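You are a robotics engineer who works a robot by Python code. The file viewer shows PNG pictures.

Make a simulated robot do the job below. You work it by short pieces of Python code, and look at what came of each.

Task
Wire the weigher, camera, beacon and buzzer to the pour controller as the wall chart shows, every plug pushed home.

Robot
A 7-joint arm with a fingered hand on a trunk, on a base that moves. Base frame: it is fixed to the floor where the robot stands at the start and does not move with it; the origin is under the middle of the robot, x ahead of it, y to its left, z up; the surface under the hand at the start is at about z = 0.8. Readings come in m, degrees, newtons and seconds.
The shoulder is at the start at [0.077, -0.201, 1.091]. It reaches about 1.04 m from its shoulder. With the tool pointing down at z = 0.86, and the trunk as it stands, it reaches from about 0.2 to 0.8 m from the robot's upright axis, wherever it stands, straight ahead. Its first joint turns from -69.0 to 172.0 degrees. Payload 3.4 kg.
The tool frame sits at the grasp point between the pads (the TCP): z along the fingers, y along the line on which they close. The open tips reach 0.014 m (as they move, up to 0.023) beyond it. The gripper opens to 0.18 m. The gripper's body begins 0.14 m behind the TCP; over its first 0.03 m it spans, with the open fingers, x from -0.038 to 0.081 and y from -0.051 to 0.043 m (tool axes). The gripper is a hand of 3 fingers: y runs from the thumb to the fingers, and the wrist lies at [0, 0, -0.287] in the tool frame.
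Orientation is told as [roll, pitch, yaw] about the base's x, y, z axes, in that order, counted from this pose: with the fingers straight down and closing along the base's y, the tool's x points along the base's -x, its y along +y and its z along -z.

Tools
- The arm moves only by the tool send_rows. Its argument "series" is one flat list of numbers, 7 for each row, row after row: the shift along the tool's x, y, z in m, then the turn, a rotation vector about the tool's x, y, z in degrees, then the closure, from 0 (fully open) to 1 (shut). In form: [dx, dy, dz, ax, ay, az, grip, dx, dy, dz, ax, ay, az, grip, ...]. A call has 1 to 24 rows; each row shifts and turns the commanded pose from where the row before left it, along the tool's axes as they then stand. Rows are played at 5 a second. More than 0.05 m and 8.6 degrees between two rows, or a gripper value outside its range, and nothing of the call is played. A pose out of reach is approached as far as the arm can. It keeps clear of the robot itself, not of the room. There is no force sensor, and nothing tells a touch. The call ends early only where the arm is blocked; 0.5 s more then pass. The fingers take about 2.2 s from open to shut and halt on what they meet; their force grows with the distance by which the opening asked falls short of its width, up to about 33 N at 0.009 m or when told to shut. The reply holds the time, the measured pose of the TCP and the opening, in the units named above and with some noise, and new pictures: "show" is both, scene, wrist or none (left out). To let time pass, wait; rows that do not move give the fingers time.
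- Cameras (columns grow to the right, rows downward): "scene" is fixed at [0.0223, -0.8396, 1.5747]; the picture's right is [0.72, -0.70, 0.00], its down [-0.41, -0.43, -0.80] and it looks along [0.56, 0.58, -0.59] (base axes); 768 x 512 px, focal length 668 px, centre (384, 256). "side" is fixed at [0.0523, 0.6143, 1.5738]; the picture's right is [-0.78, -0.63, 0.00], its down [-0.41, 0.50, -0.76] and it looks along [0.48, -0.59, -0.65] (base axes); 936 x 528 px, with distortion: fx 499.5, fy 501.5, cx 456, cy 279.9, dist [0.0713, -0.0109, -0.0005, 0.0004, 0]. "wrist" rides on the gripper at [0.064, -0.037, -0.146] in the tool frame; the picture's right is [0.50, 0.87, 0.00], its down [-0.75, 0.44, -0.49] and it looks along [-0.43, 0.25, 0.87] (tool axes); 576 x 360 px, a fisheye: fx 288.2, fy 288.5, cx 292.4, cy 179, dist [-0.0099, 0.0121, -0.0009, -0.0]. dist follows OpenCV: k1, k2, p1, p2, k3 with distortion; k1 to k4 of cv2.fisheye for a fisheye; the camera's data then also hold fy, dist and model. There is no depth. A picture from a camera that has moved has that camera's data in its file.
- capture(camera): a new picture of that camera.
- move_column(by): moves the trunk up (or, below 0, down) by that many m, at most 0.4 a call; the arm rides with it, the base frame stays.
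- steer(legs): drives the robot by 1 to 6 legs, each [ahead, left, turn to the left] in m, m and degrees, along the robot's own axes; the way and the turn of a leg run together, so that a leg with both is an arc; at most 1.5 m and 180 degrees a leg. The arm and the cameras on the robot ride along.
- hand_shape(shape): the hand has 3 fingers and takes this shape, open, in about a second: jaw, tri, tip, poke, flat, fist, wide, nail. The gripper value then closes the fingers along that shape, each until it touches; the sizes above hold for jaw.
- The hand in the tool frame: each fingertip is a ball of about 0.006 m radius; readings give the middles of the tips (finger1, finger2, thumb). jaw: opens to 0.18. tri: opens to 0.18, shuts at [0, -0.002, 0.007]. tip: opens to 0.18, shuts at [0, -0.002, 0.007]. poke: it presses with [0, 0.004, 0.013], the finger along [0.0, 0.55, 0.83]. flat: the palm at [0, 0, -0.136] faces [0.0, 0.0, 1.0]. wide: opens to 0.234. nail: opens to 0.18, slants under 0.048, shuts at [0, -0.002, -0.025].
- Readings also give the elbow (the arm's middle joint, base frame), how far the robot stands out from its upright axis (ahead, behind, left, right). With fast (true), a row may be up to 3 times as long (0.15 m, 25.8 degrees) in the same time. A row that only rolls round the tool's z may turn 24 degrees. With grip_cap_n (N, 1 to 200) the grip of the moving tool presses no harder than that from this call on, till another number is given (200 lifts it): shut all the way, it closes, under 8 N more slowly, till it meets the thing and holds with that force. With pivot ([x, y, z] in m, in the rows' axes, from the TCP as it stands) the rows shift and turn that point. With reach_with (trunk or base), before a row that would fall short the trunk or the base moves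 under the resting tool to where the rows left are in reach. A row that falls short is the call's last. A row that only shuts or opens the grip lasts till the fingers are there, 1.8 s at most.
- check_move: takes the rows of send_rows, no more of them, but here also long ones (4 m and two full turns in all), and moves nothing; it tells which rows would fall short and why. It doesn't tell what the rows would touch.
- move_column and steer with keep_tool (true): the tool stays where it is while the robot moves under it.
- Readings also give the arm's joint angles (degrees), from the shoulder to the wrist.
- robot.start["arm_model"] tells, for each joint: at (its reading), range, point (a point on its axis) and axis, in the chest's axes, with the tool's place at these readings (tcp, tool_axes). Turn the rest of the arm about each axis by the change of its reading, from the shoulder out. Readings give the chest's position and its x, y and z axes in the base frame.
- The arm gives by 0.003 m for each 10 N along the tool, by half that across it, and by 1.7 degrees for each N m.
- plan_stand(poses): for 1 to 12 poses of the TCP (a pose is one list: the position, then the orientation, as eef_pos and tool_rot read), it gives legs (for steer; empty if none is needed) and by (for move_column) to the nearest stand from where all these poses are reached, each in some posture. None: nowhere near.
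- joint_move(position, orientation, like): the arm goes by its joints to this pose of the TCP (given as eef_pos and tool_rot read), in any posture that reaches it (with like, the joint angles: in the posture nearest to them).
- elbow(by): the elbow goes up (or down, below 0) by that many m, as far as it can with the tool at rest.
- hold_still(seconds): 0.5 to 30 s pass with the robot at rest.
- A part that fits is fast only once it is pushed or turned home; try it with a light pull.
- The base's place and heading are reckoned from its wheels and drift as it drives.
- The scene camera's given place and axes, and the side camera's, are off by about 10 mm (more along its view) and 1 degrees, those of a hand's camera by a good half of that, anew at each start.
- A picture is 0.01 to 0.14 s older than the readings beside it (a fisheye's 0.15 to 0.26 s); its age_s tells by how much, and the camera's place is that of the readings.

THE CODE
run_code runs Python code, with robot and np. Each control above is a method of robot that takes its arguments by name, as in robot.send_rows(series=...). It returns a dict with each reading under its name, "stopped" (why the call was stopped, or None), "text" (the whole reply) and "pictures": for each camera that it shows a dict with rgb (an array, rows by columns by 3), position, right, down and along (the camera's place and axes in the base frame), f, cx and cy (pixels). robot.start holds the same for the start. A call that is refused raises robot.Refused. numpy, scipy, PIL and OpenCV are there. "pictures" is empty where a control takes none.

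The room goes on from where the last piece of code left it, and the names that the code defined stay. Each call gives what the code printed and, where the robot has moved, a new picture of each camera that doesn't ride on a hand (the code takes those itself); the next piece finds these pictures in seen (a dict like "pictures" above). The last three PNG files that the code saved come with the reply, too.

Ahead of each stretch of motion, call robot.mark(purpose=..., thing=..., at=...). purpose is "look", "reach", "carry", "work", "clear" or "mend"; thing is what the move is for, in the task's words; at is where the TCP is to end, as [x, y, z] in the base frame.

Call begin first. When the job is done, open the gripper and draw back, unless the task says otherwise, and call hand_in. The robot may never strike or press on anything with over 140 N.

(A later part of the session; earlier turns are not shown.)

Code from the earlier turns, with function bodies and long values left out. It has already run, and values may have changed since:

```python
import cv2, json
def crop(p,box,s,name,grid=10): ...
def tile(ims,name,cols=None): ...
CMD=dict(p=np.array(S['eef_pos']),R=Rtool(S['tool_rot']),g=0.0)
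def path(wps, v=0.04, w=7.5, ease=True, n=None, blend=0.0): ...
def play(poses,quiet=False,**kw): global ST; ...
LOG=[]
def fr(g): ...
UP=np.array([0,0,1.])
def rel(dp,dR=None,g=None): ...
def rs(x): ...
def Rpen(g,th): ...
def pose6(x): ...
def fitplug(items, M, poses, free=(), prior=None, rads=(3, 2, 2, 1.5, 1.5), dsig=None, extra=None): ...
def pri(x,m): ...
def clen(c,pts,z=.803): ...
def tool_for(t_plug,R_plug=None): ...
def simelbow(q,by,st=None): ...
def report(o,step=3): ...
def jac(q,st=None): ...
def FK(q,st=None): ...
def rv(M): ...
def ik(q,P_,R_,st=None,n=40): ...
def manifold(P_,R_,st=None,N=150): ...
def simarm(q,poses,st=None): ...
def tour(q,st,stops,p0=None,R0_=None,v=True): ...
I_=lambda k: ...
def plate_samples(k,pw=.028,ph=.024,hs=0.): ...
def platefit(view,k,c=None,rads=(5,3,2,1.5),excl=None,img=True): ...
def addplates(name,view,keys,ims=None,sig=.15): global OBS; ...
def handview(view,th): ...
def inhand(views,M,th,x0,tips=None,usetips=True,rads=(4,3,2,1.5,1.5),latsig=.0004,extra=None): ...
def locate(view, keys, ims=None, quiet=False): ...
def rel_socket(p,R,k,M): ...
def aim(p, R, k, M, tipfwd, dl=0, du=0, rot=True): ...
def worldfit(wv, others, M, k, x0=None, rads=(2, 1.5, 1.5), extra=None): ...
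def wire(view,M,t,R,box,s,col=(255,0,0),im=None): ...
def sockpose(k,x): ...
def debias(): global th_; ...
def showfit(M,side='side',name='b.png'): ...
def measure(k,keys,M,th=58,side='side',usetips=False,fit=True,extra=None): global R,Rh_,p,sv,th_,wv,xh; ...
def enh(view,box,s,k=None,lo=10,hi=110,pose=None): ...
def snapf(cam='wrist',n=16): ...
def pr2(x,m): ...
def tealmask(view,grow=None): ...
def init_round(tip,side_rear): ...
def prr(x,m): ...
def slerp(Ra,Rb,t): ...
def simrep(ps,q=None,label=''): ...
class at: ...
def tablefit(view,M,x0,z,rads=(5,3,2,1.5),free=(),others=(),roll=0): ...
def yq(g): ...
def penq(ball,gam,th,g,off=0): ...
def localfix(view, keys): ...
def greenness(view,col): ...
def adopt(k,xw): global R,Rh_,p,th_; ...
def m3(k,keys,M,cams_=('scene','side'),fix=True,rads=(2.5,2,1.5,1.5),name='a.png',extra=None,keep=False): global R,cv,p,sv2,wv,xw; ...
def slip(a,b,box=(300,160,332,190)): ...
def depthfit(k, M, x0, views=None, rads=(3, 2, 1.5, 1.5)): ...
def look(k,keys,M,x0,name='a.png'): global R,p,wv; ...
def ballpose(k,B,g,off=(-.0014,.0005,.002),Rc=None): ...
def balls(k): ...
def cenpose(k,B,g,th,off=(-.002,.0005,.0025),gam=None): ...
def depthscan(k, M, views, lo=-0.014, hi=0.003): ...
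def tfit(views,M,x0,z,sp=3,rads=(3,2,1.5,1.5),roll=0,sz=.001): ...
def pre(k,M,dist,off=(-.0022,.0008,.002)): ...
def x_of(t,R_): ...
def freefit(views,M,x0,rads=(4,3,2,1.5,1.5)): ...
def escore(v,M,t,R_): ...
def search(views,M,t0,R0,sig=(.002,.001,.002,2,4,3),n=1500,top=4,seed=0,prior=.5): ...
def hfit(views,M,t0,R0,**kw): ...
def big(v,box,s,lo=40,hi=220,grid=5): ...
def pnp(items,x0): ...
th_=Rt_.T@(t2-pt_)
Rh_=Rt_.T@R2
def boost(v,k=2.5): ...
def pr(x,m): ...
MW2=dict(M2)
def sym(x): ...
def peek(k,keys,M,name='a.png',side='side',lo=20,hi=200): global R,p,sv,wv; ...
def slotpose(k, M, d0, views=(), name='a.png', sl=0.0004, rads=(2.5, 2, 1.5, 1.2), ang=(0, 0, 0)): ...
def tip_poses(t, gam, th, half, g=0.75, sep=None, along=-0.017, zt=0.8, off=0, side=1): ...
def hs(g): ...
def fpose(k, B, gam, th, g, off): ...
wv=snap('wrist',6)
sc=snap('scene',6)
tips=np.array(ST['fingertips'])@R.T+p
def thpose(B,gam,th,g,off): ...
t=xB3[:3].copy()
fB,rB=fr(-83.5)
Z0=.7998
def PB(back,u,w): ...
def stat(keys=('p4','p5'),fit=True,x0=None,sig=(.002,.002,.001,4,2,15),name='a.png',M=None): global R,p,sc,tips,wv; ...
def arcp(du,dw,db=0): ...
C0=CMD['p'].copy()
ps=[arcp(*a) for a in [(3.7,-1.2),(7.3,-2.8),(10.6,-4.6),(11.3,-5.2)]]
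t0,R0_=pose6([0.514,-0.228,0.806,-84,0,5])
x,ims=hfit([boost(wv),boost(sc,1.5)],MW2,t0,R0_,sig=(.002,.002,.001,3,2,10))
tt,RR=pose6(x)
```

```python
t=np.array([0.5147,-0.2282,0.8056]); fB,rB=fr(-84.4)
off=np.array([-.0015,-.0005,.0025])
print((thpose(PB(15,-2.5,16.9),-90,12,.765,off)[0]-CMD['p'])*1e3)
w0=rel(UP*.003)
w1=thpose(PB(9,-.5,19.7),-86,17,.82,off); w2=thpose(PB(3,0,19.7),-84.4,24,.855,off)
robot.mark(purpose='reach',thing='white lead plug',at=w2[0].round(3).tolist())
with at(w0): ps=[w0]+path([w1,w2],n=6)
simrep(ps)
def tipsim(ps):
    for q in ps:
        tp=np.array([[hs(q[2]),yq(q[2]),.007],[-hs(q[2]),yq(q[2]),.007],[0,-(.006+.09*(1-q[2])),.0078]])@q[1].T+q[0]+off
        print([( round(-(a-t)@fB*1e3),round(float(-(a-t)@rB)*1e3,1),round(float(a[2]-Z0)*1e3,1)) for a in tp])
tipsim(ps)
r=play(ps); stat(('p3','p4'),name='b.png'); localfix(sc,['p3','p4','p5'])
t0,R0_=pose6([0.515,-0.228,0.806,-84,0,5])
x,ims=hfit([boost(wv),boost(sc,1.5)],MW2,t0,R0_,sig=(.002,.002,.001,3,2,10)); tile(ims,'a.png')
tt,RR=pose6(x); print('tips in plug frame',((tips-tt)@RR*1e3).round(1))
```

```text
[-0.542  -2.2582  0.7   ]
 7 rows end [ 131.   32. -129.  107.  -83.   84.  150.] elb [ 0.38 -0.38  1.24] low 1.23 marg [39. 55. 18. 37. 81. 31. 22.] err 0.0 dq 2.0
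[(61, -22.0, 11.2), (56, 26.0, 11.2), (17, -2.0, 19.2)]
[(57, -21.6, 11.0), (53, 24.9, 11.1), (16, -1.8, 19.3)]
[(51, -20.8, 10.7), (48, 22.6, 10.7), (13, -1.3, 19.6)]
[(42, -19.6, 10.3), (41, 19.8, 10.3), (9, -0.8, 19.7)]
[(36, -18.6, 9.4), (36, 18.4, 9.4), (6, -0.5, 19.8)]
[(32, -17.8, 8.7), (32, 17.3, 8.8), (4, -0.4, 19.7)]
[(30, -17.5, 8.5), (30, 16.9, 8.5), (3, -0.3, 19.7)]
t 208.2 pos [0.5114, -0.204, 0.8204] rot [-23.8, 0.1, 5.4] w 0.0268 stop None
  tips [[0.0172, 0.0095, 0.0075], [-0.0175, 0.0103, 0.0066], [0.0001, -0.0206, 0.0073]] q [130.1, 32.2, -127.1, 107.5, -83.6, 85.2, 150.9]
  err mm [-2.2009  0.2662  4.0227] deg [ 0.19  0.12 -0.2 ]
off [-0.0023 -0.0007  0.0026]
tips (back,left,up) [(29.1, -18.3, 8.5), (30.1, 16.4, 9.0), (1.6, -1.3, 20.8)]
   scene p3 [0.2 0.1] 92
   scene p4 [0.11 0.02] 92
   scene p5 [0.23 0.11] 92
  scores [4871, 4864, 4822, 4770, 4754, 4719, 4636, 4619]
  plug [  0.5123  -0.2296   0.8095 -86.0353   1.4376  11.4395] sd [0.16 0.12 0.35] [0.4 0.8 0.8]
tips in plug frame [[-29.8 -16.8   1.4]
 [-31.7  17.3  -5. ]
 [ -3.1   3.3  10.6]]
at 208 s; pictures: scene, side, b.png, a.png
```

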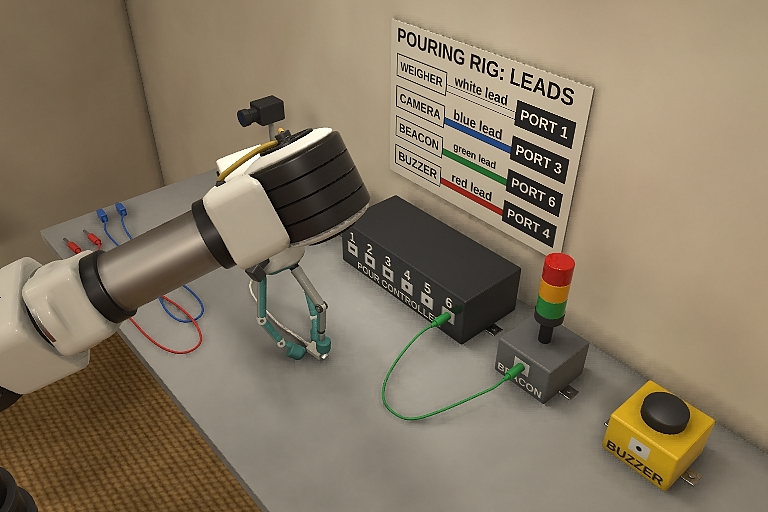

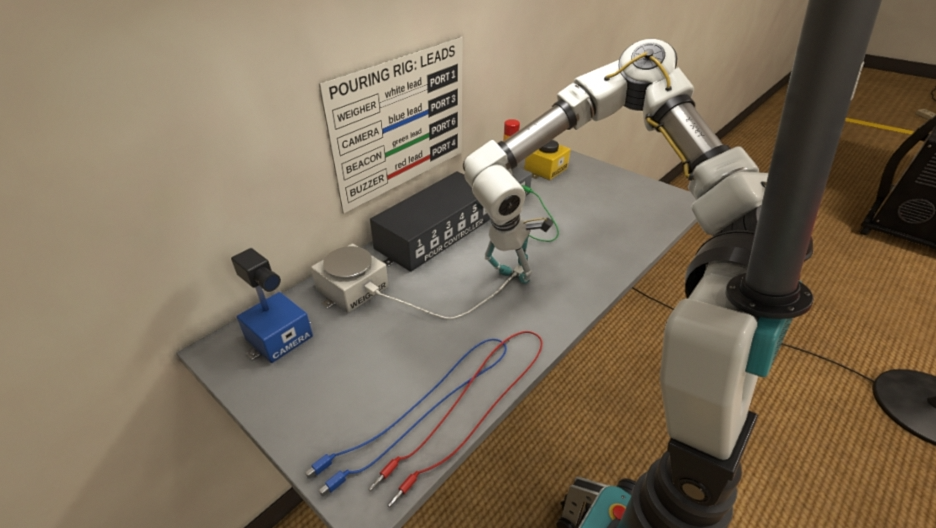

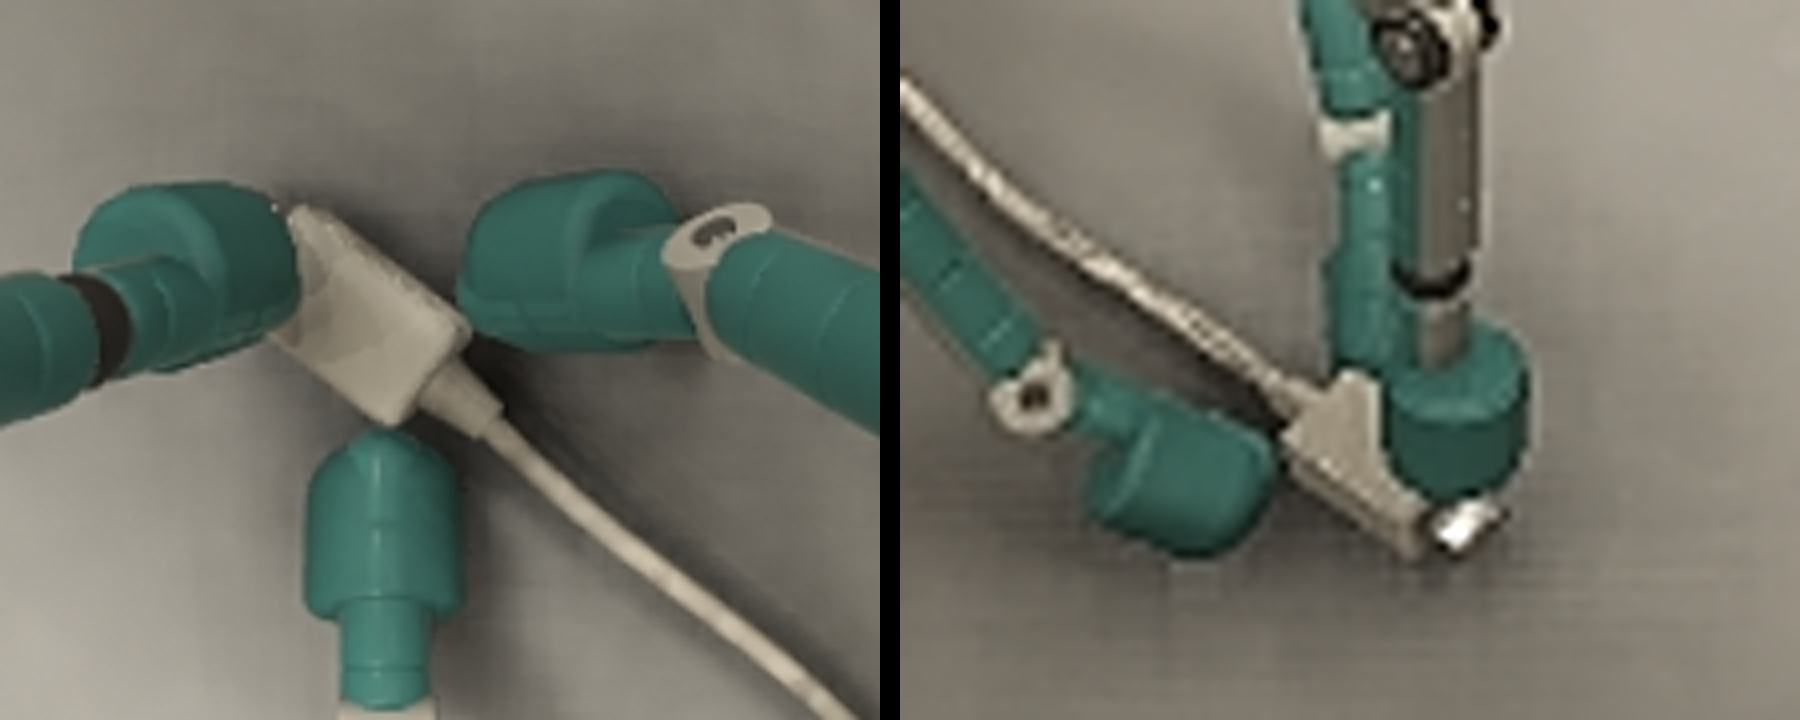

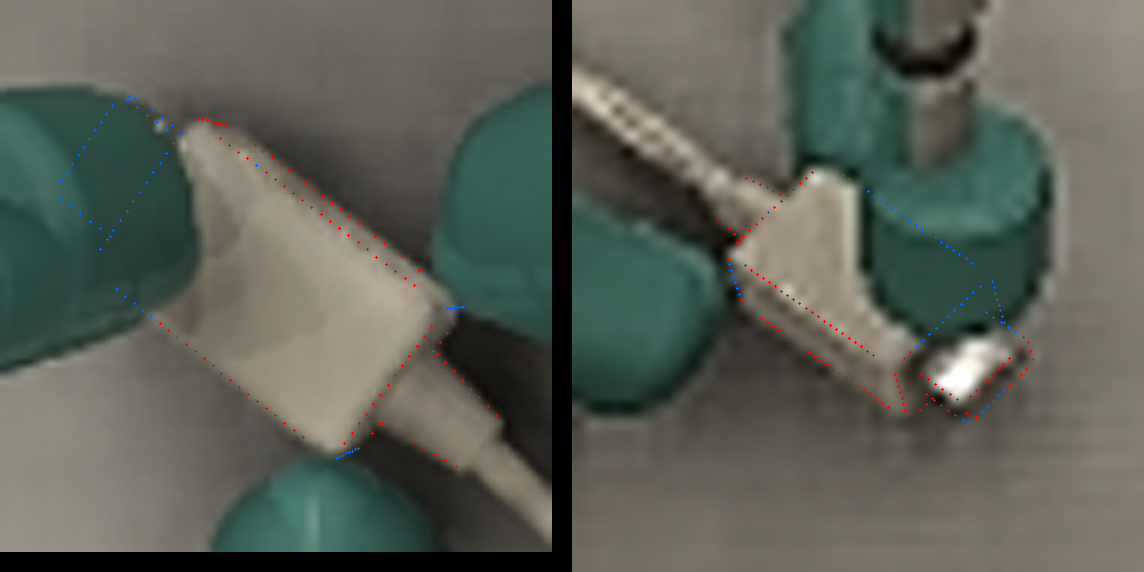

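```python
print(th_*1e3, x_of(Rpen(0,54)@th_,Rpen(0,54)@Rh_))
for g_ in (.885,.905,.93,.96):
    tp=np.array([[hs(g_),yq(g_),.007],[-hs(g_),yq(g_),.007],[0,-(.006+.09*(1-g_)),.0078]]); print(g_,((tp-th_)@Rh_*1e3).round(1).tolist())
print(LOG[200]['rd'][0]['taken'], [ (v['id'],v['cam'][0]) for v in LOG[172:212]])
ids=[v['id'] for v in LOG[172:209] if v['cam']=='wrist']
ims=[]
for i in ids[:20]:
    im=crop(LOG[i],(240,100,400,240),2,None,0); cv2.putText(im,'%d'%(i),(5,20),0,.6,(255,255,0),2); ims.append(im)
tile(ims,'a.png',6)
```

```text
[  2.7222 -10.8633  28.7439] [ 0.0296 -0.0027 -0.0081 -2.6484  3.2501  5.2852]
0.885 [[-28.3, -13.8, -3.5], [-29.7, 15.7, -6.3], [-14.8, 3.5, 15.7]]
0.905 [[-27.9, -12.2, -2.8], [-29.1, 14.3, -5.3], [-15.7, 3.4, 14.2]]
0.93 [[-27.3, -10.2, -1.9], [-28.3, 12.5, -4.1], [-16.9, 3.1, 12.3]]
0.96 [[-26.6, -7.7, -0.9], [-27.4, 10.4, -2.6], [-18.4, 2.8, 10.0]]
 [(172, 's'), (173, 'w'), (174, 'w'), (175, 's'), (176, 'w'), (177, 's'), (178, 'w'), (179, 's'), (180, 'w'), (181, 's'), (182, 'w'), (183, 's'), (184, 'w'), (185, 's'), (186, 'w'), (187, 's'), (188, 'w'), (189, 's'), (190, 'w'), (191, 'w'), (192, 's'), (193, 'w'), (194, 's'), (195, 'w'), (196, 's'), (197, 'w'), (198, 's'), (199, 'w'), (200, 's'), (201, 'w'), (202, 's'), (203, 'w'), (204, 's'), (205, 'w'), (206, 's'), (207, 'w'), (208, 's'), (209, 's'), (210, 's'), (211, 'w')]
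at 208 s; pictures: a.png
```

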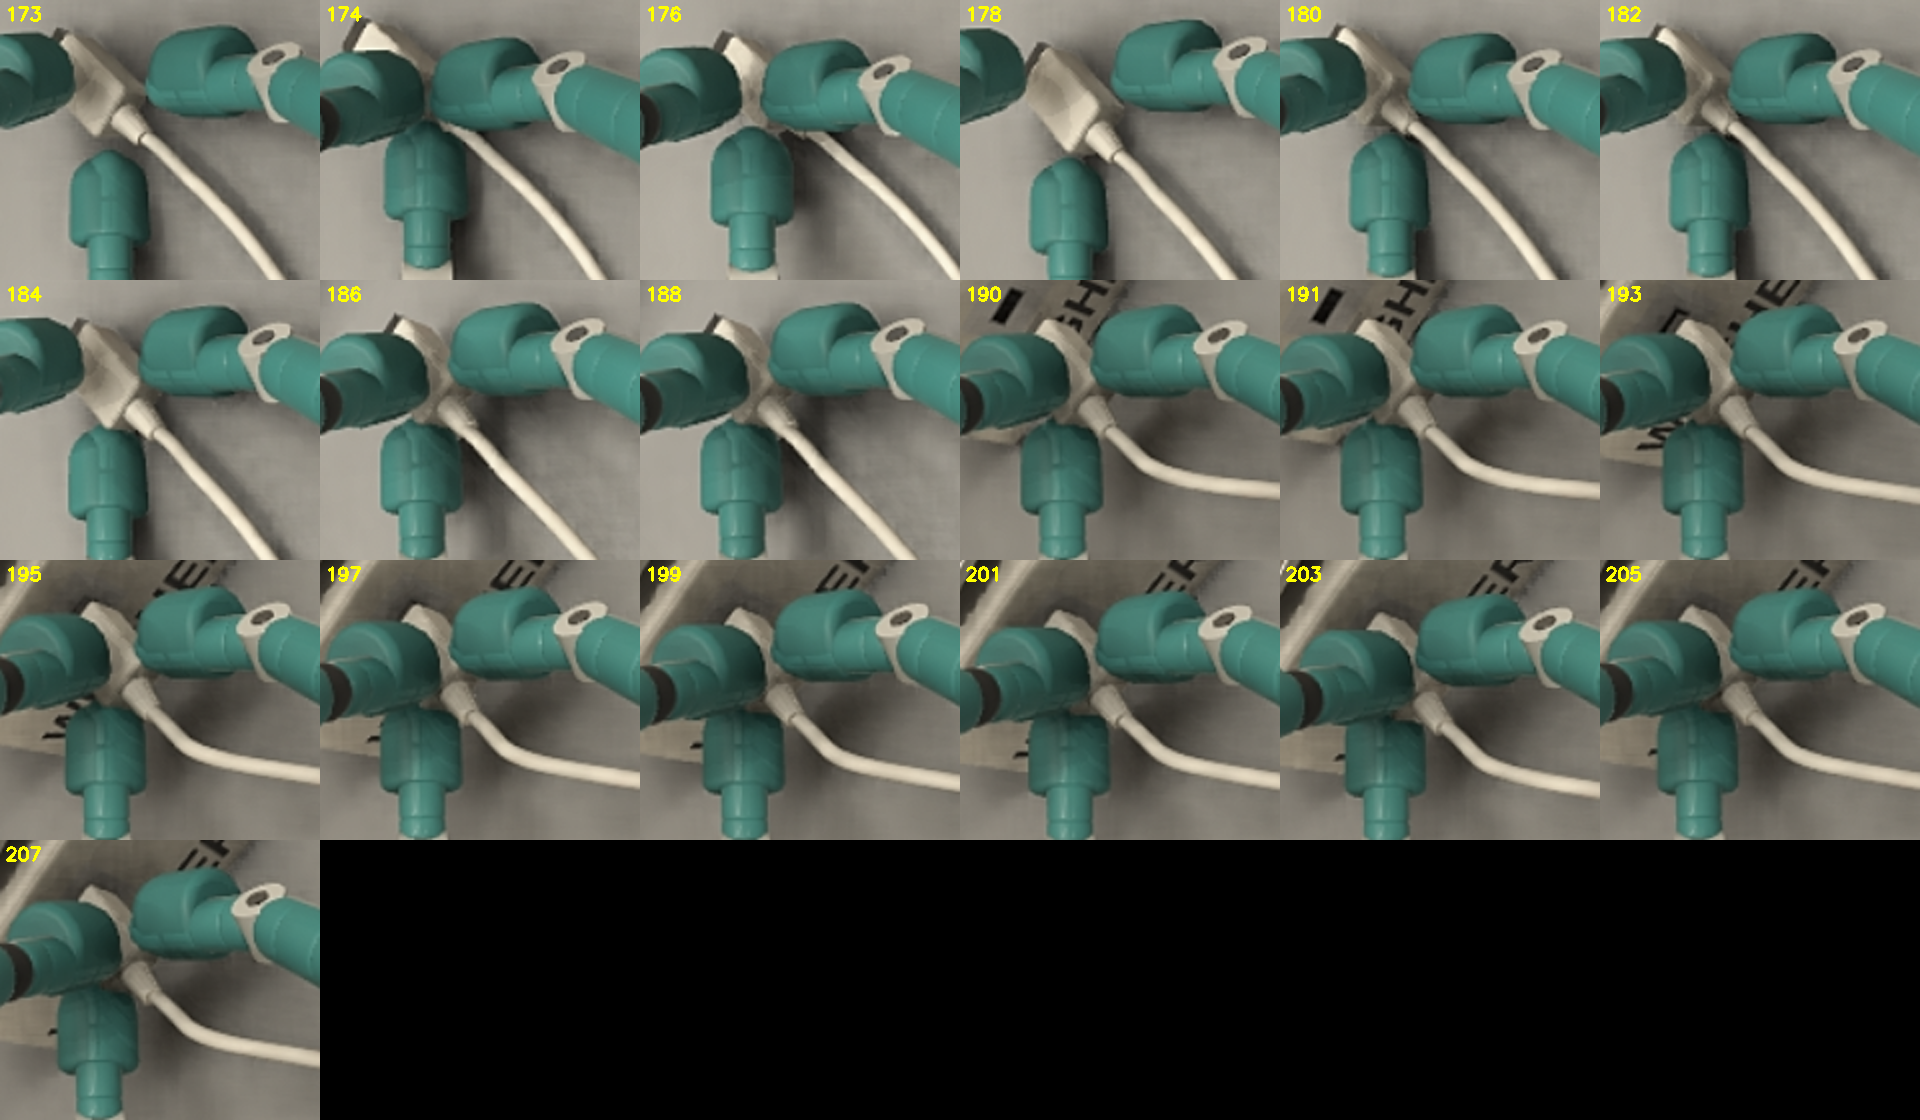

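```python
t=np.array([0.5135,-0.2295,0.8056]); fB,rB=fr(-85.7); off=np.array([-.0023,-.0005,.0032])
tipsim([(CMD['p'],CMD['R'],CMD['g'])])
mk=lambda back,u,w,th,g_:penq(PB(back,u,w),-85.5,th,g_,off)
ps=[mk(28.5,.4,8,25,.858),mk(26.3,.4,6.8,25.5,.862),mk(25.6,.4,6.2,25.5,.875),mk(25.6,.4,6.2,26,.89),mk(25.6,.4,6.2,27,.905),mk(25.6,.4,6.2,27,.905)]
tipsim(ps); simrep(ps)
r=play(ps,grip_cap_n=6); stat(('p3','p4'),name='b.png'); localfix(sc,['p3','p4','p5'])
t0,R0_=pose6([0.5135,-0.2295,0.807,-86,0,3])
x,ims=hfit([boost(wv),boost(sc,1.5)],MW2,t0,R0_,sig=(.002,.002,.001,3,3,7)); tile(ims,'a.png')
tt,RR=pose6(x); print('tips in plug frame',((tips-tt)@RR*1e3).round(1))
```

```text
[(31, -17.6, 9.2), (32, 16.7, 9.2), (4, 0.1, 20.4)]
[(28, -16.5, 7.5), (28, 17.3, 7.5), (2, 0.5, 19.1)]
[(26, -16.2, 6.3), (26, 17.0, 6.3), (0, 0.5, 17.9)]
[(25, -15.2, 5.7), (25, 16.0, 5.7), (1, 0.5, 16.5)]
[(25, -14.1, 5.8), (25, 14.9, 5.8), (3, 0.5, 15.8)]
[(25, -12.9, 5.8), (25, 13.7, 5.8), (5, 0.5, 15.2)]
[(25, -12.9, 5.8), (25, 13.7, 5.8), (5, 0.5, 15.2)]
 6 rows end [ 129.   30. -128.  106.  -85.   86.  152.] elb [ 0.39 -0.37  1.24] low 1.24 marg [41. 53. 19. 38. 79. 29. 20.] err 0.0 dq 1.0
t 209.8 pos [0.5133, -0.207, 0.8158] rot [-27.0, 0.4, 4.5] w 0.0238 stop None
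  tips [[0.0138, 0.007, 0.0058], [-0.0123, 0.0054, 0.0062], [-0.0002, -0.0166, 0.0057]] q [129.3, 29.7, -127.9, 106.3, -84.0, 86.8, 152.6]
  err mm [-1.2937  0.4349  3.6642] deg [-0.03  0.4  -0.  ]
off [-0.0013 -0.0018  0.0031]
tips (back,left,up) [(23.8, -12.5, 7.2), (22.2, 13.6, 7.4), (2.8, 1.6, 17.9)]
   scene p3 [0.2  0.09] 92
   scene p4 [0.1  0.01] 92
   scene p5 [0.23 0.11] 92
  scores [3712, 3708, 3592, 3571, 3530, 3496, 3376, 3322]
  plug [  0.5133  -0.2265   0.806  -85.3404   2.0288   2.7228] sd [0.16 0.15 0.4 ] [0.5 0.9 0.9]
tips in plug frame [[-20.9 -12.4   0.9]
 [-19.2  13.7  -0.1]
 [ -0.2   2.1  11.6]]
at 210 s; pictures: scene, side, b.png, a.png
```

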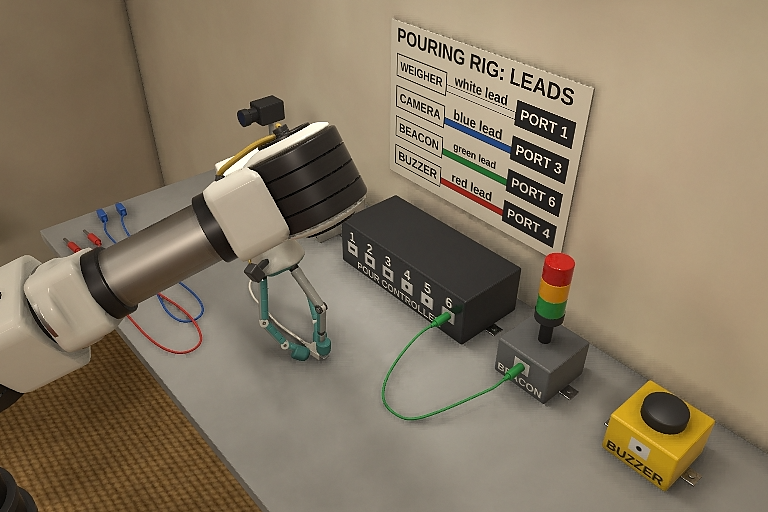

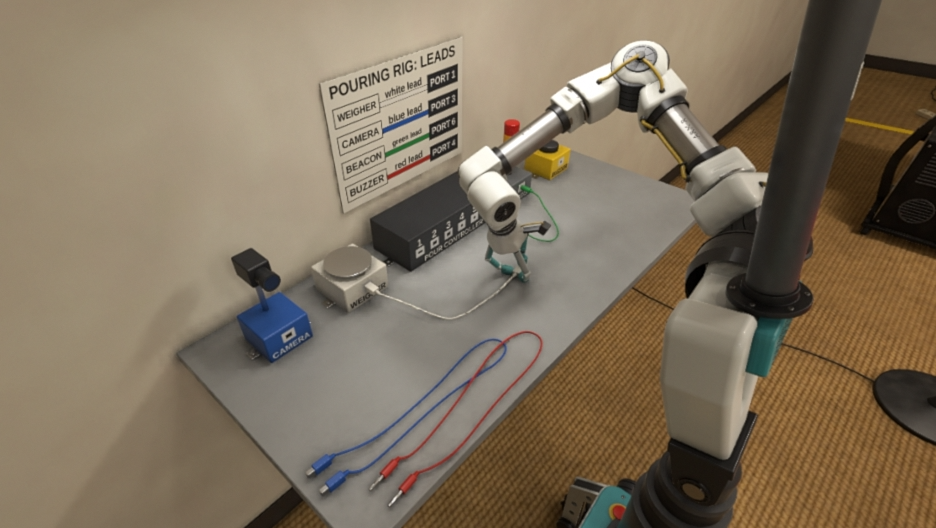

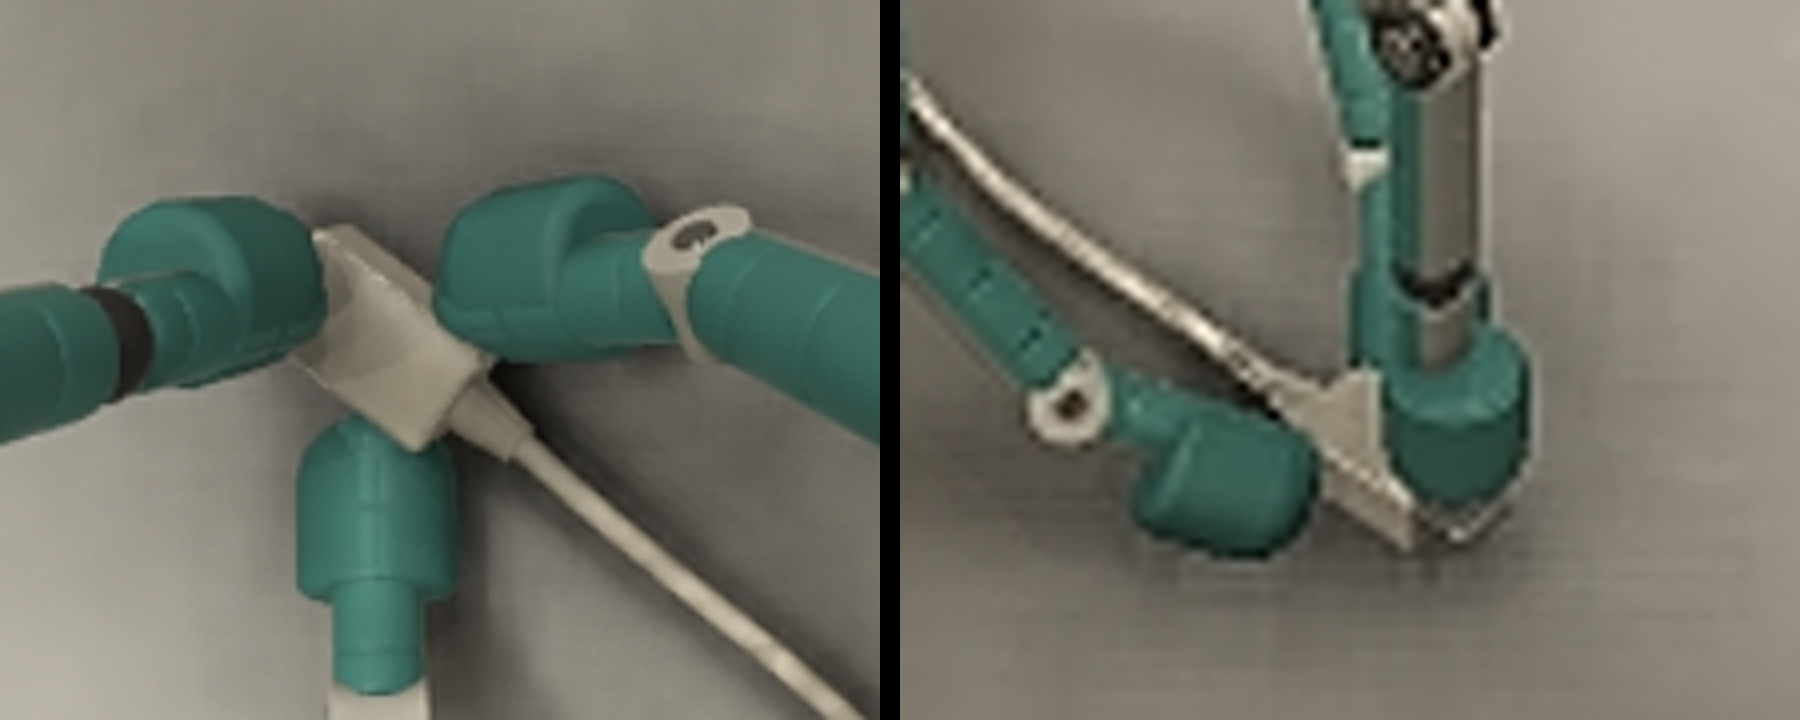

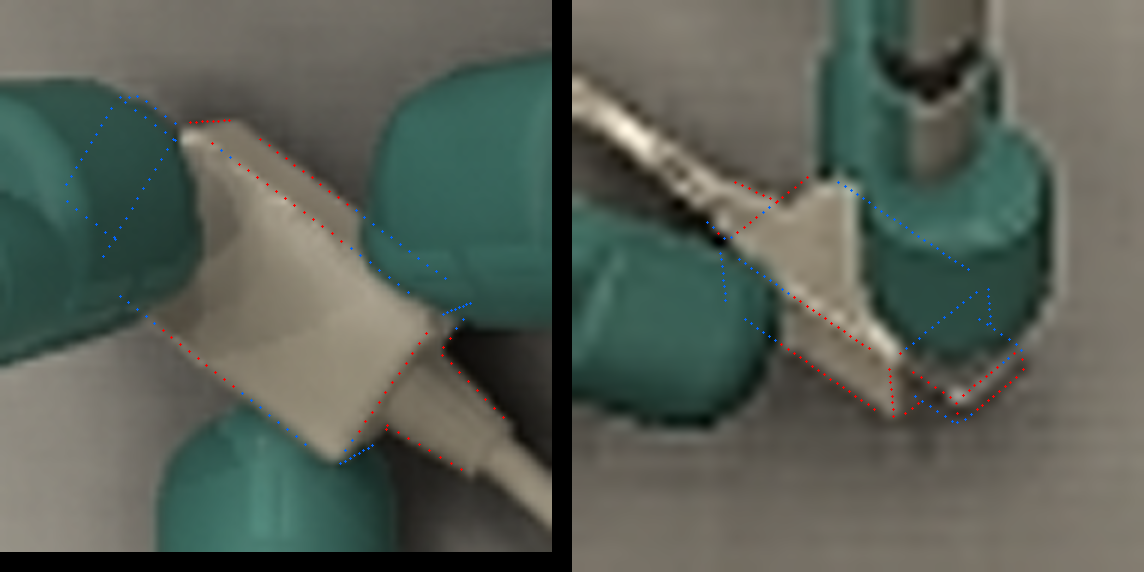

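```python
t=np.array([0.5133,-0.2265,0.8056]); fB,rB=fr(-85.4); off=np.array([-.0015,-.0015,.0027])
mt=lambda back,u,w,th,g_:thpose(PB(back,u,w),-85.5,th,g_,off)
tipsim([(CMD['p'],CMD['R'],CMD['g'])])
ps=[mt(1,.6,18.3,27,.885),mt(.5,.6,19.6,26.5,.868),mt(3,.6,19.6,26,.868),mt(6.3,.6,19.4,25.5,.868),mt(7.3,.6,18.2,24.5,.868),mt(7.3,.6,17,23.5,.868)]
tipsim(ps)
r=play(ps); stat(('p3','p4'),name='b.png'); localfix(sc,['p3','p4','p5'])
t0,R0_=pose6([0.5135,-0.226,0.807,-86,0,3])
x,ims=hfit([boost(wv),boost(sc,1.5)],MW2,t0,R0_,sig=(.003,.002,.001,3,3,7)); tile(ims,'a.png')
tt,RR=pose6(x); print('tips in plug frame',((tips-tt)@RR*1e3).round(1))
```

```text
[(21, -12.1, 5.3), (21, 14.5, 5.3), (1, 1.2, 14.7)]
[(24, -14.5, 7.6), (24, 15.2, 7.6), (1, 0.3, 18.3)]
[(26, -15.8, 8.0), (25, 16.5, 8.0), (1, 0.3, 19.6)]
[(28, -15.8, 8.2), (28, 16.5, 8.2), (3, 0.3, 19.6)]
[(32, -15.8, 8.3), (31, 16.5, 8.3), (6, 0.3, 19.4)]
[(33, -15.8, 7.5), (33, 16.5, 7.5), (7, 0.3, 18.2)]
[(33, -15.8, 6.7), (33, 16.5, 6.7), (7, 0.3, 17.0)]
t 211.4 pos [0.5111, -0.1977, 0.8178] rot [-23.8, 0.2, 4.6] w 0.0242 stop None
  tips [[0.0149, 0.0069, 0.0064], [-0.0138, 0.0077, 0.0067], [-0.0002, -0.0166, 0.0057]] q [129.3, 31.4, -126.6, 106.8, -83.1, 85.5, 151.9]
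  err mm [-1.883   0.5518  3.6766] deg [-0.31  0.18  0.1 ]
off [-0.0023 -0.001   0.004 ]
tips (back,left,up) [(31.2, -15.4, 9.8), (31.7, 13.3, 9.0), (9.9, -0.2, 19.8)]
   scene p3 [0.2 0.1] 92
   scene p4 [0.1  0.01] 92
   scene p5 [0.23 0.11] 92
  scores [4142, 4135, 4086, 4052, 4049, 3820, 3799, 3710]
  plug [  0.5127  -0.2181   0.8049 -87.5761   5.7153   2.9798] sd [0.15 0.14 0.39] [0.4 0.9 0.9]
tips in plug frame [[-22.5 -16.1   3.3]
 [-24.   12.5   0.8]
 [ -2.9   0.4  14.5]]
at 211 s; pictures: scene, side, b.png, a.png
```

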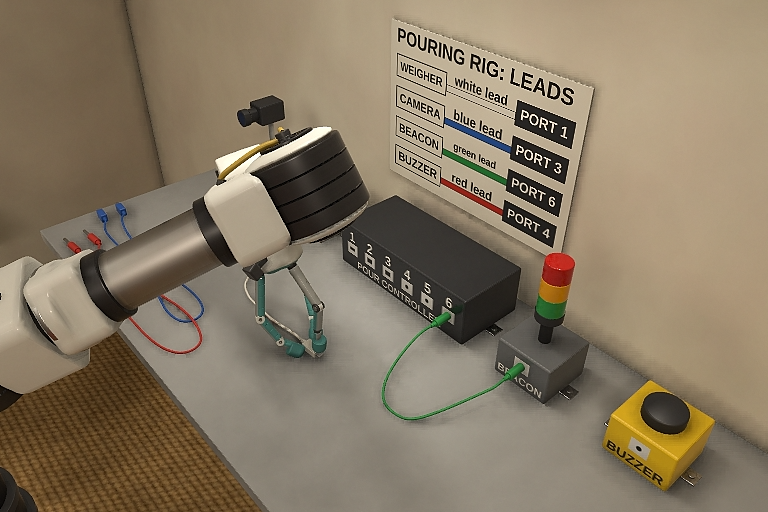

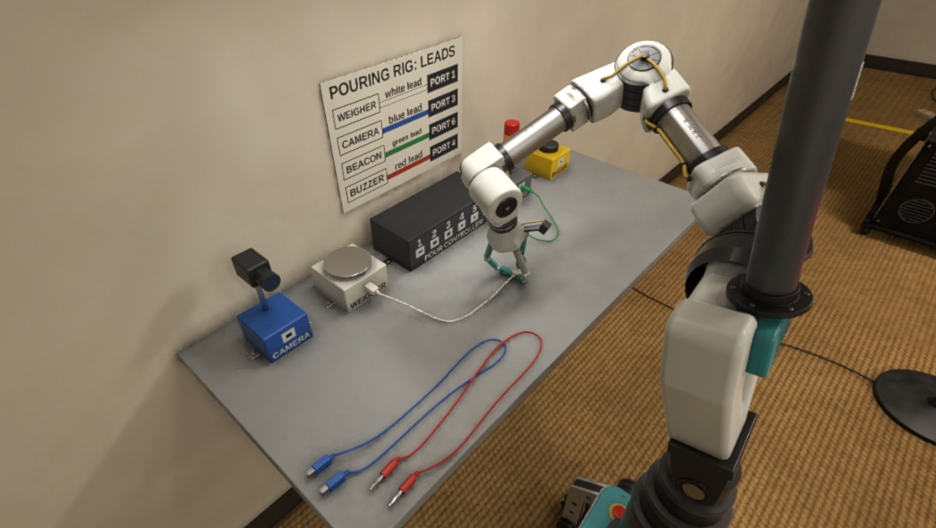

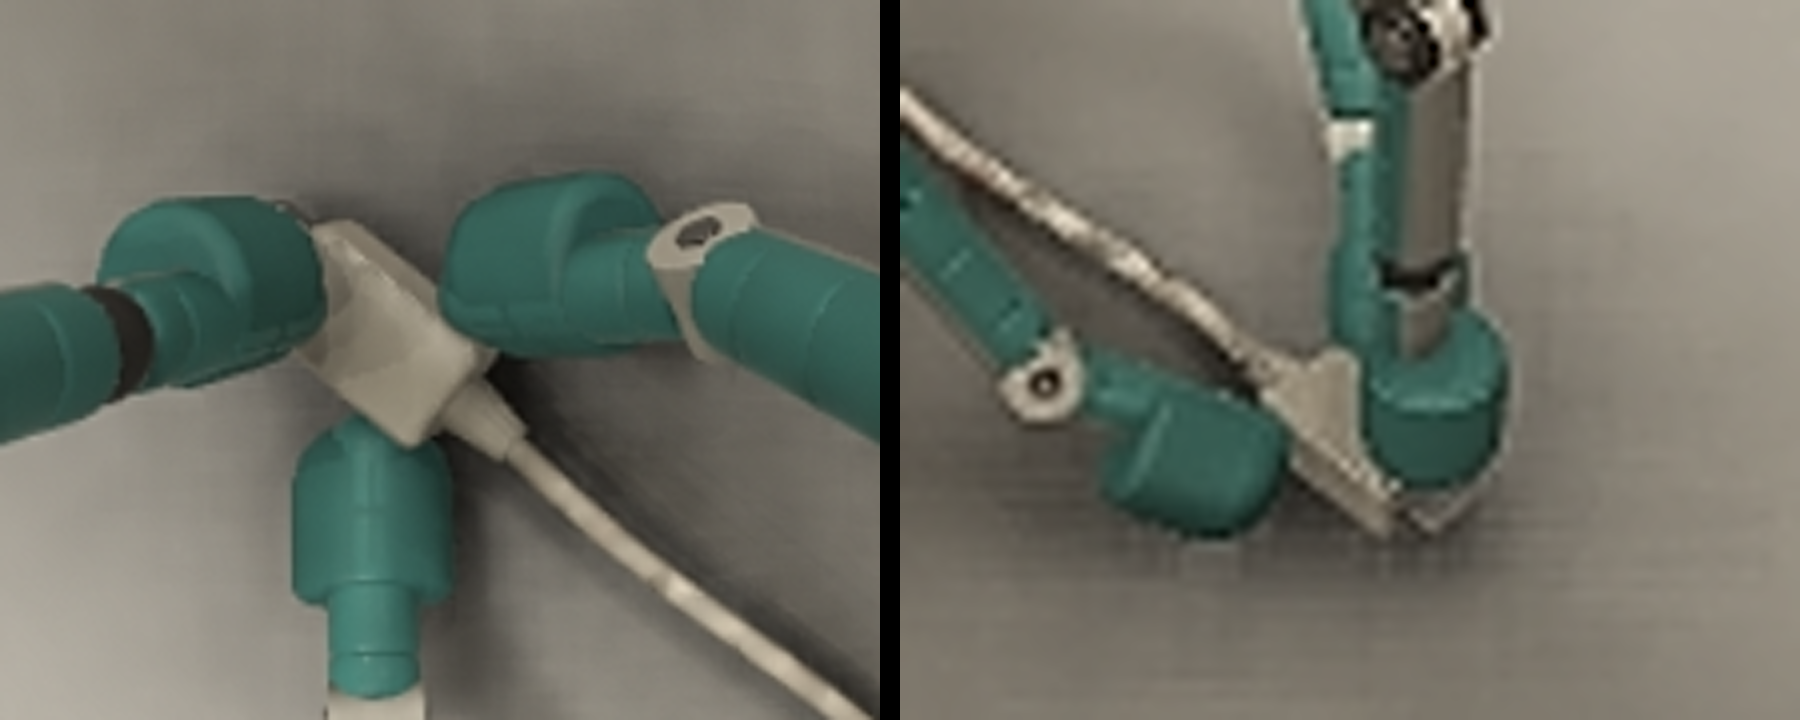

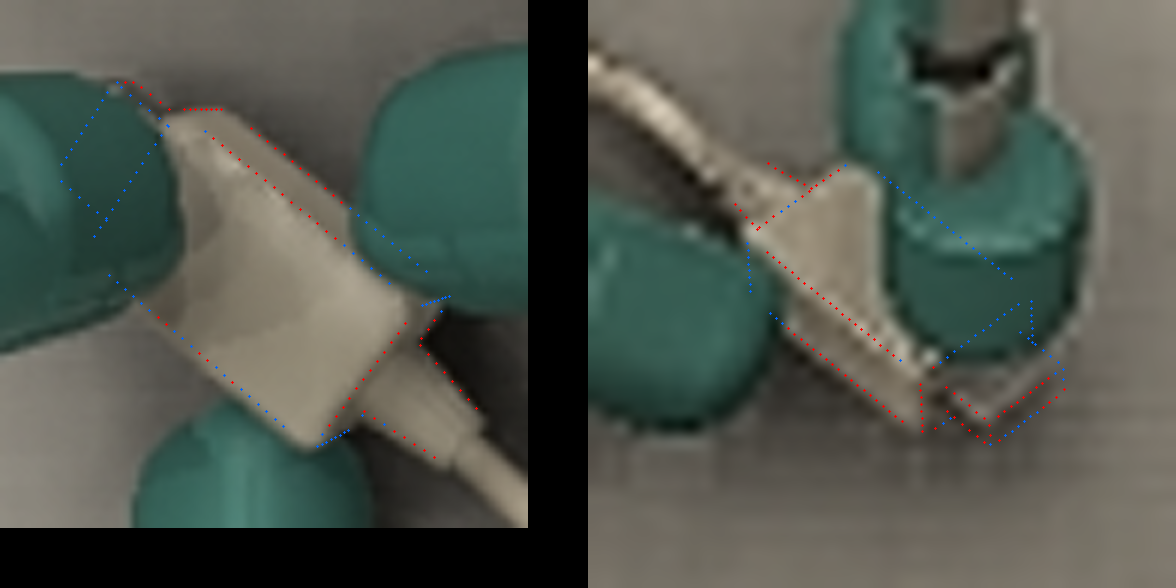

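```python
t=np.array([0.5127,-0.2181,0.8056]); fB,rB=fr(-87); off=np.array([-.0023,-.001,.0038])
def mt(back,u,w,th,g_,ge=None):
    a=thpose(PB(back,u,w),-86.3,th,g_ if ge is None else ge,off); return (a[0],a[1],g_)
print((mt(1.5,-.5,19.2,23.5,.868,.882)[0]-CMD['p'])*1e3)
ps=[mt(1.5,0,19.2,23.5,.845,.867),mt(1.5,.3,19.2,23,.83,.852),mt(2,.5,19.2,23,.83,.852),mt(5,.5,19.2,23,.83,.852),mt(7,.5,18.6,22.5,.83,.852),mt(7,.5,17,21,.83,.852)]
r=play(ps); stat(('p3','p4'),name='b.png'); localfix(sc,['p3','p4','p5'])
t0,R0_=pose6([0.5127,-0.218,0.807,-86,0,3])
x,ims=hfit([boost(wv),boost(sc,1.5)],MW2,t0,R0_,sig=(.003,.002,.001,3,3,7)); tile(ims,'a.png')
tt,RR=pose6(x); print('tips in plug frame',((tips-tt)@RR*1e3).round(1))
```

```text
[-0.0445  0.9177  1.6024]
t 213.2 pos [0.5109, -0.1873, 0.8194] rot [-21.1, -0.1, 3.5] w 0.0308 stop None
  tips [[0.0178, 0.0089, 0.0069], [-0.0178, 0.01, 0.0074], [-0.0001, -0.0214, 0.0077]] q [128.8, 32.2, -125.6, 106.5, -82.1, 84.4, 152.2]
  err mm [-2.5892  2.0142  6.0417] deg [-0.09 -0.11 -0.2 ]
off [-0.003   0.0002  0.0036]
tips (back,left,up) [(34.7, -18.6, 7.6), (35.9, 17.0, 6.6), (6.3, -0.4, 17.7)]
   scene p3 [0.2  0.09] 92
   scene p4 [0.1  0.01] 92
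   scene p5 [0.23 0.11] 92
  scores [5106, 5089, 5059, 5058, 5012, 4822, 4736, 4621]
  plug [  0.5124  -0.213    0.8072 -88.6721  -1.528    2.8122] sd [0.19 0.1  0.51] [0.5 1.1 0.6]
tips in plug frame [[-29.1 -19.3   1.9]
 [-31.3  16.1  -0.8]
 [ -0.9   0.1  10.3]]
at 213 s; pictures: scene, side, b.png, a.png
```

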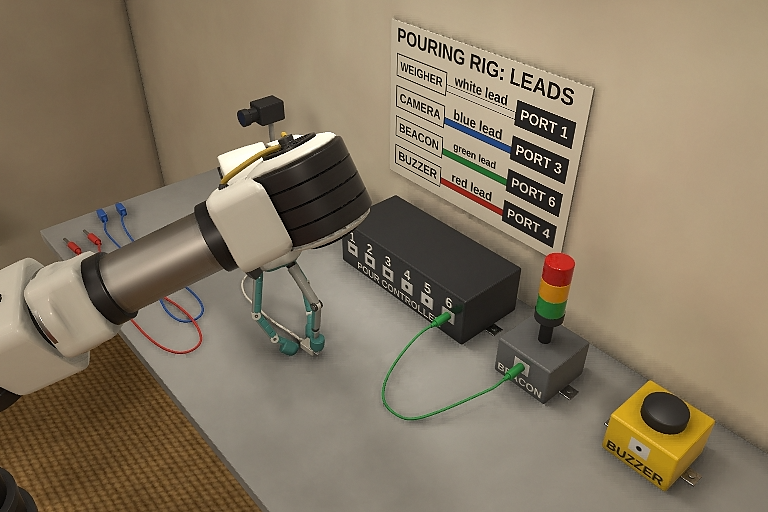

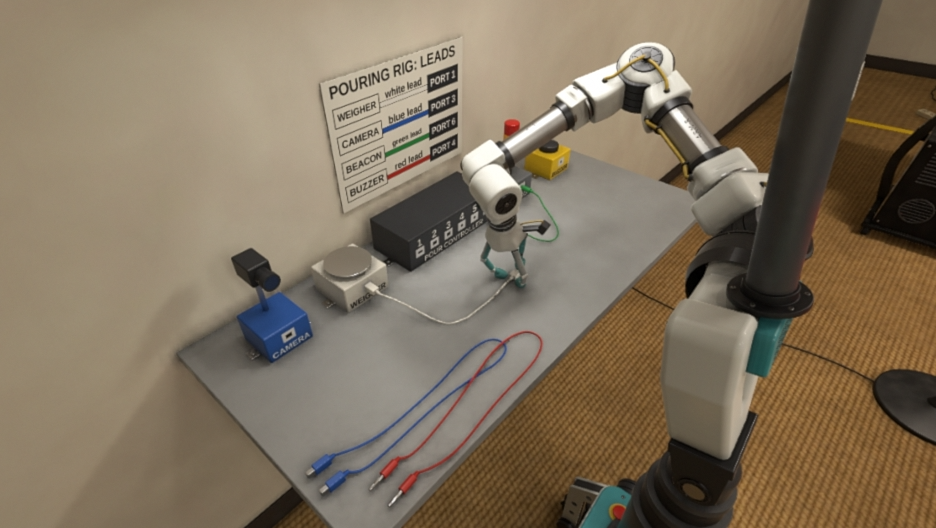

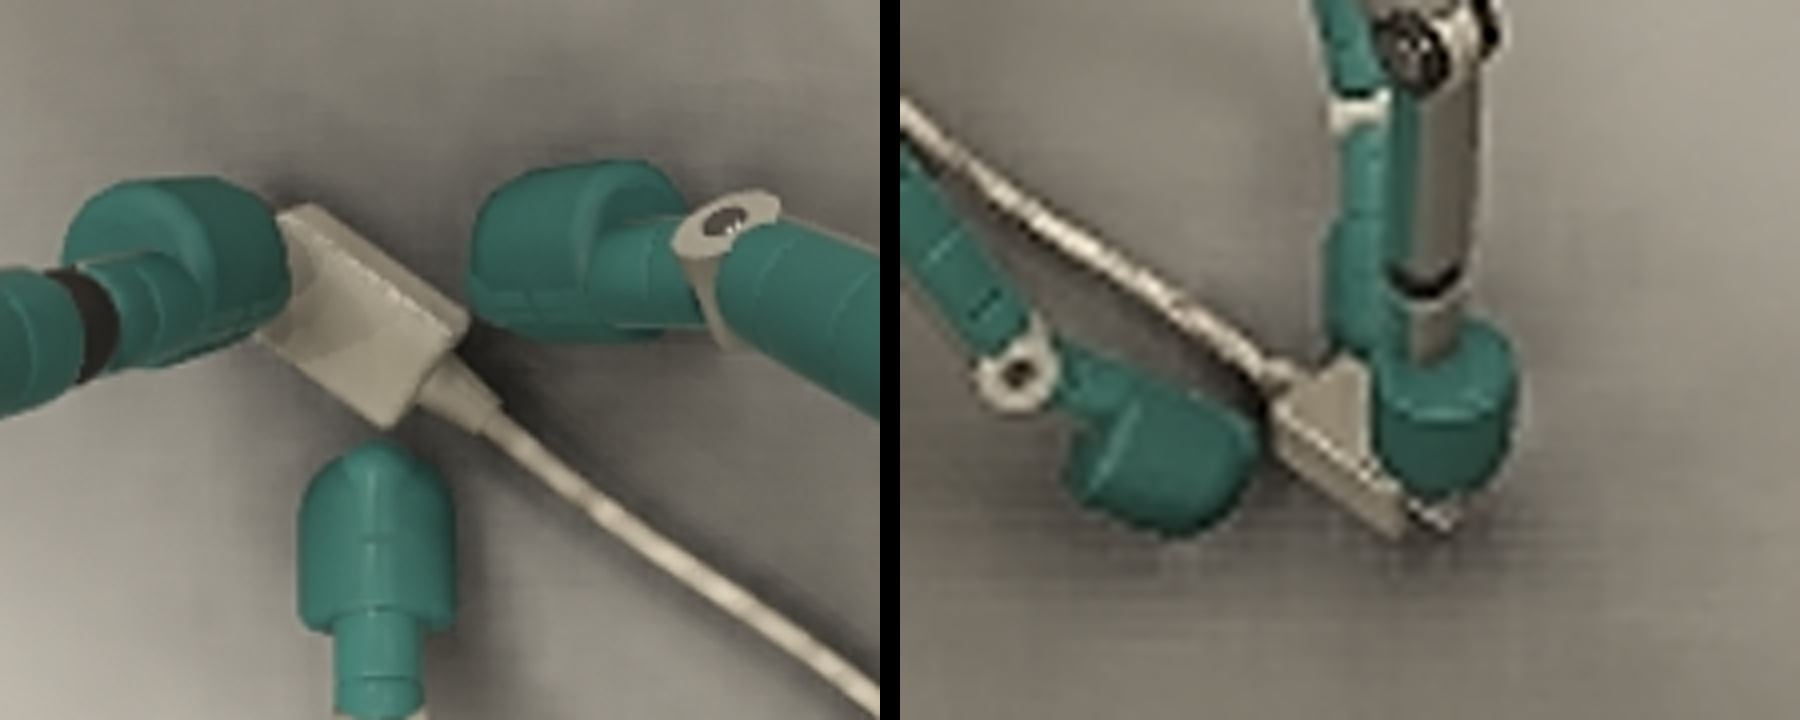

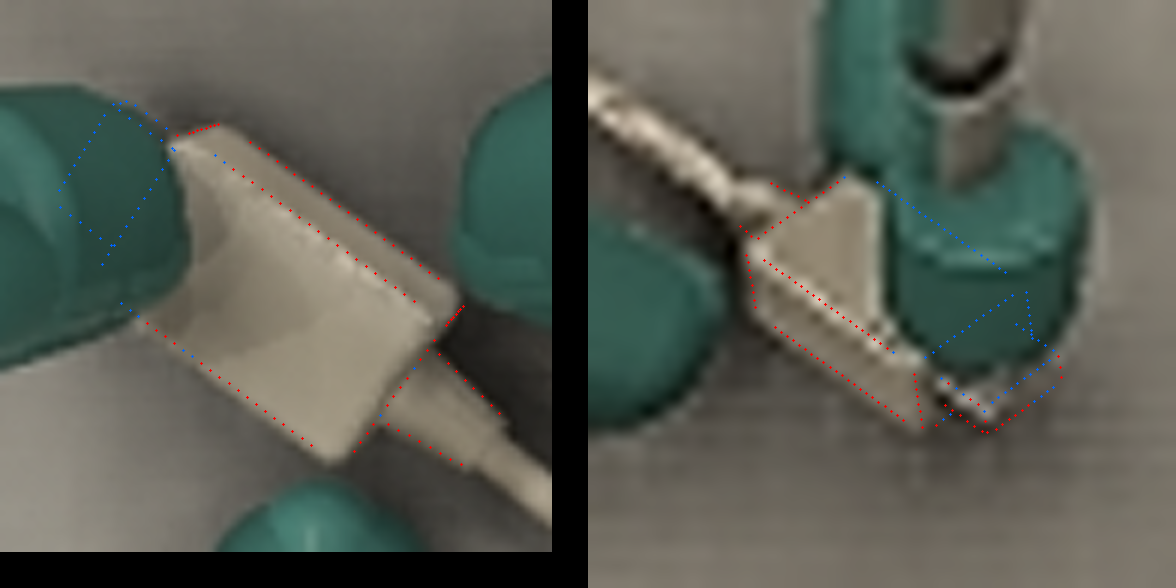

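```python
t=np.array([0.5124,-0.213,0.8056]); fB,rB=fr(-88.5); off=np.array([-.003,-.0005,.0024])
def mt(back,u,w,th,g_,ge=None,gam=-88.3):
    a=thpose(PB(back,u,w),gam,th,g_ if ge is None else ge,off); return (a[0],a[1],g_)
ps=[mt(1.2,.3,20.5,22,.83,gam=-87),mt(1.5,.5,21.6,23,.83,gam=-88),mt(4,.6,21.6,23,.83),mt(7,.6,21.4,23,.83),mt(7.3,.6,20.5,23,.83)]
for q in ps: print(((q[0]-CMD['p'])*1e3).round(1))
r=play(ps); stat(('p3','p4'),name='b.png'); localfix(sc,['p3','p4','p5'])
t0,R0_=pose6([0.512,-0.212,0.808,-88,0,10])
x,ims=hfit([boost(wv),boost(sc,1.5)],MW2,t0,R0_,sig=(.003,.002,.001,3,3,8)); tile(ims,'a.png')
tt,RR=pose6(x); print('tips in plug frame',((tips-tt)@RR*1e3).round(1))
```

```text
[0.7 0.6 3.8]
[1.3 1.  4.5]
[1.4 3.5 4.5]
[1.4 6.5 4.3]
[1.3 6.8 3.4]
t 214.6 pos [0.5144, -0.1821, 0.8211] rot [-22.8, 0.2, 1.6] w 0.0325 stop None
  tips [[0.0176, 0.0107, 0.0081], [-0.019, 0.0107, 0.0068], [-0.0002, -0.0218, 0.007]] q [128.5, 29.7, -125.4, 104.7, -81.0, 86.0, 154.3]
  err mm [-0.4368  0.4512  4.3426] deg [ 0.19  0.21 -0.1 ]
off [-0.0018 -0.0011  0.0032]
tips (back,left,up) [(36.0, -16.3, 8.6), (36.5, 20.3, 9.6), (6.5, 1.6, 22.2)]
   scene p3 [0.21 0.1 ] 92
   scene p4 [0.1  0.01] 92
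   scene p5 [0.23 0.11] 92
  scores [5719, 5718, 5714, 5710, 5681, 5379, 5368, 5150]
  plug [  0.5125  -0.2128   0.8058 -87.6141   1.0955   3.1471] sd [0.11 0.1  0.28] [0.3 0.7 0.6]
tips in plug frame [[-36.1 -15.7   2.8]
 [-36.   20.9   1.8]
 [ -6.6   2.4  16. ]]
at 215 s; pictures: scene, side, b.png, a.png
```

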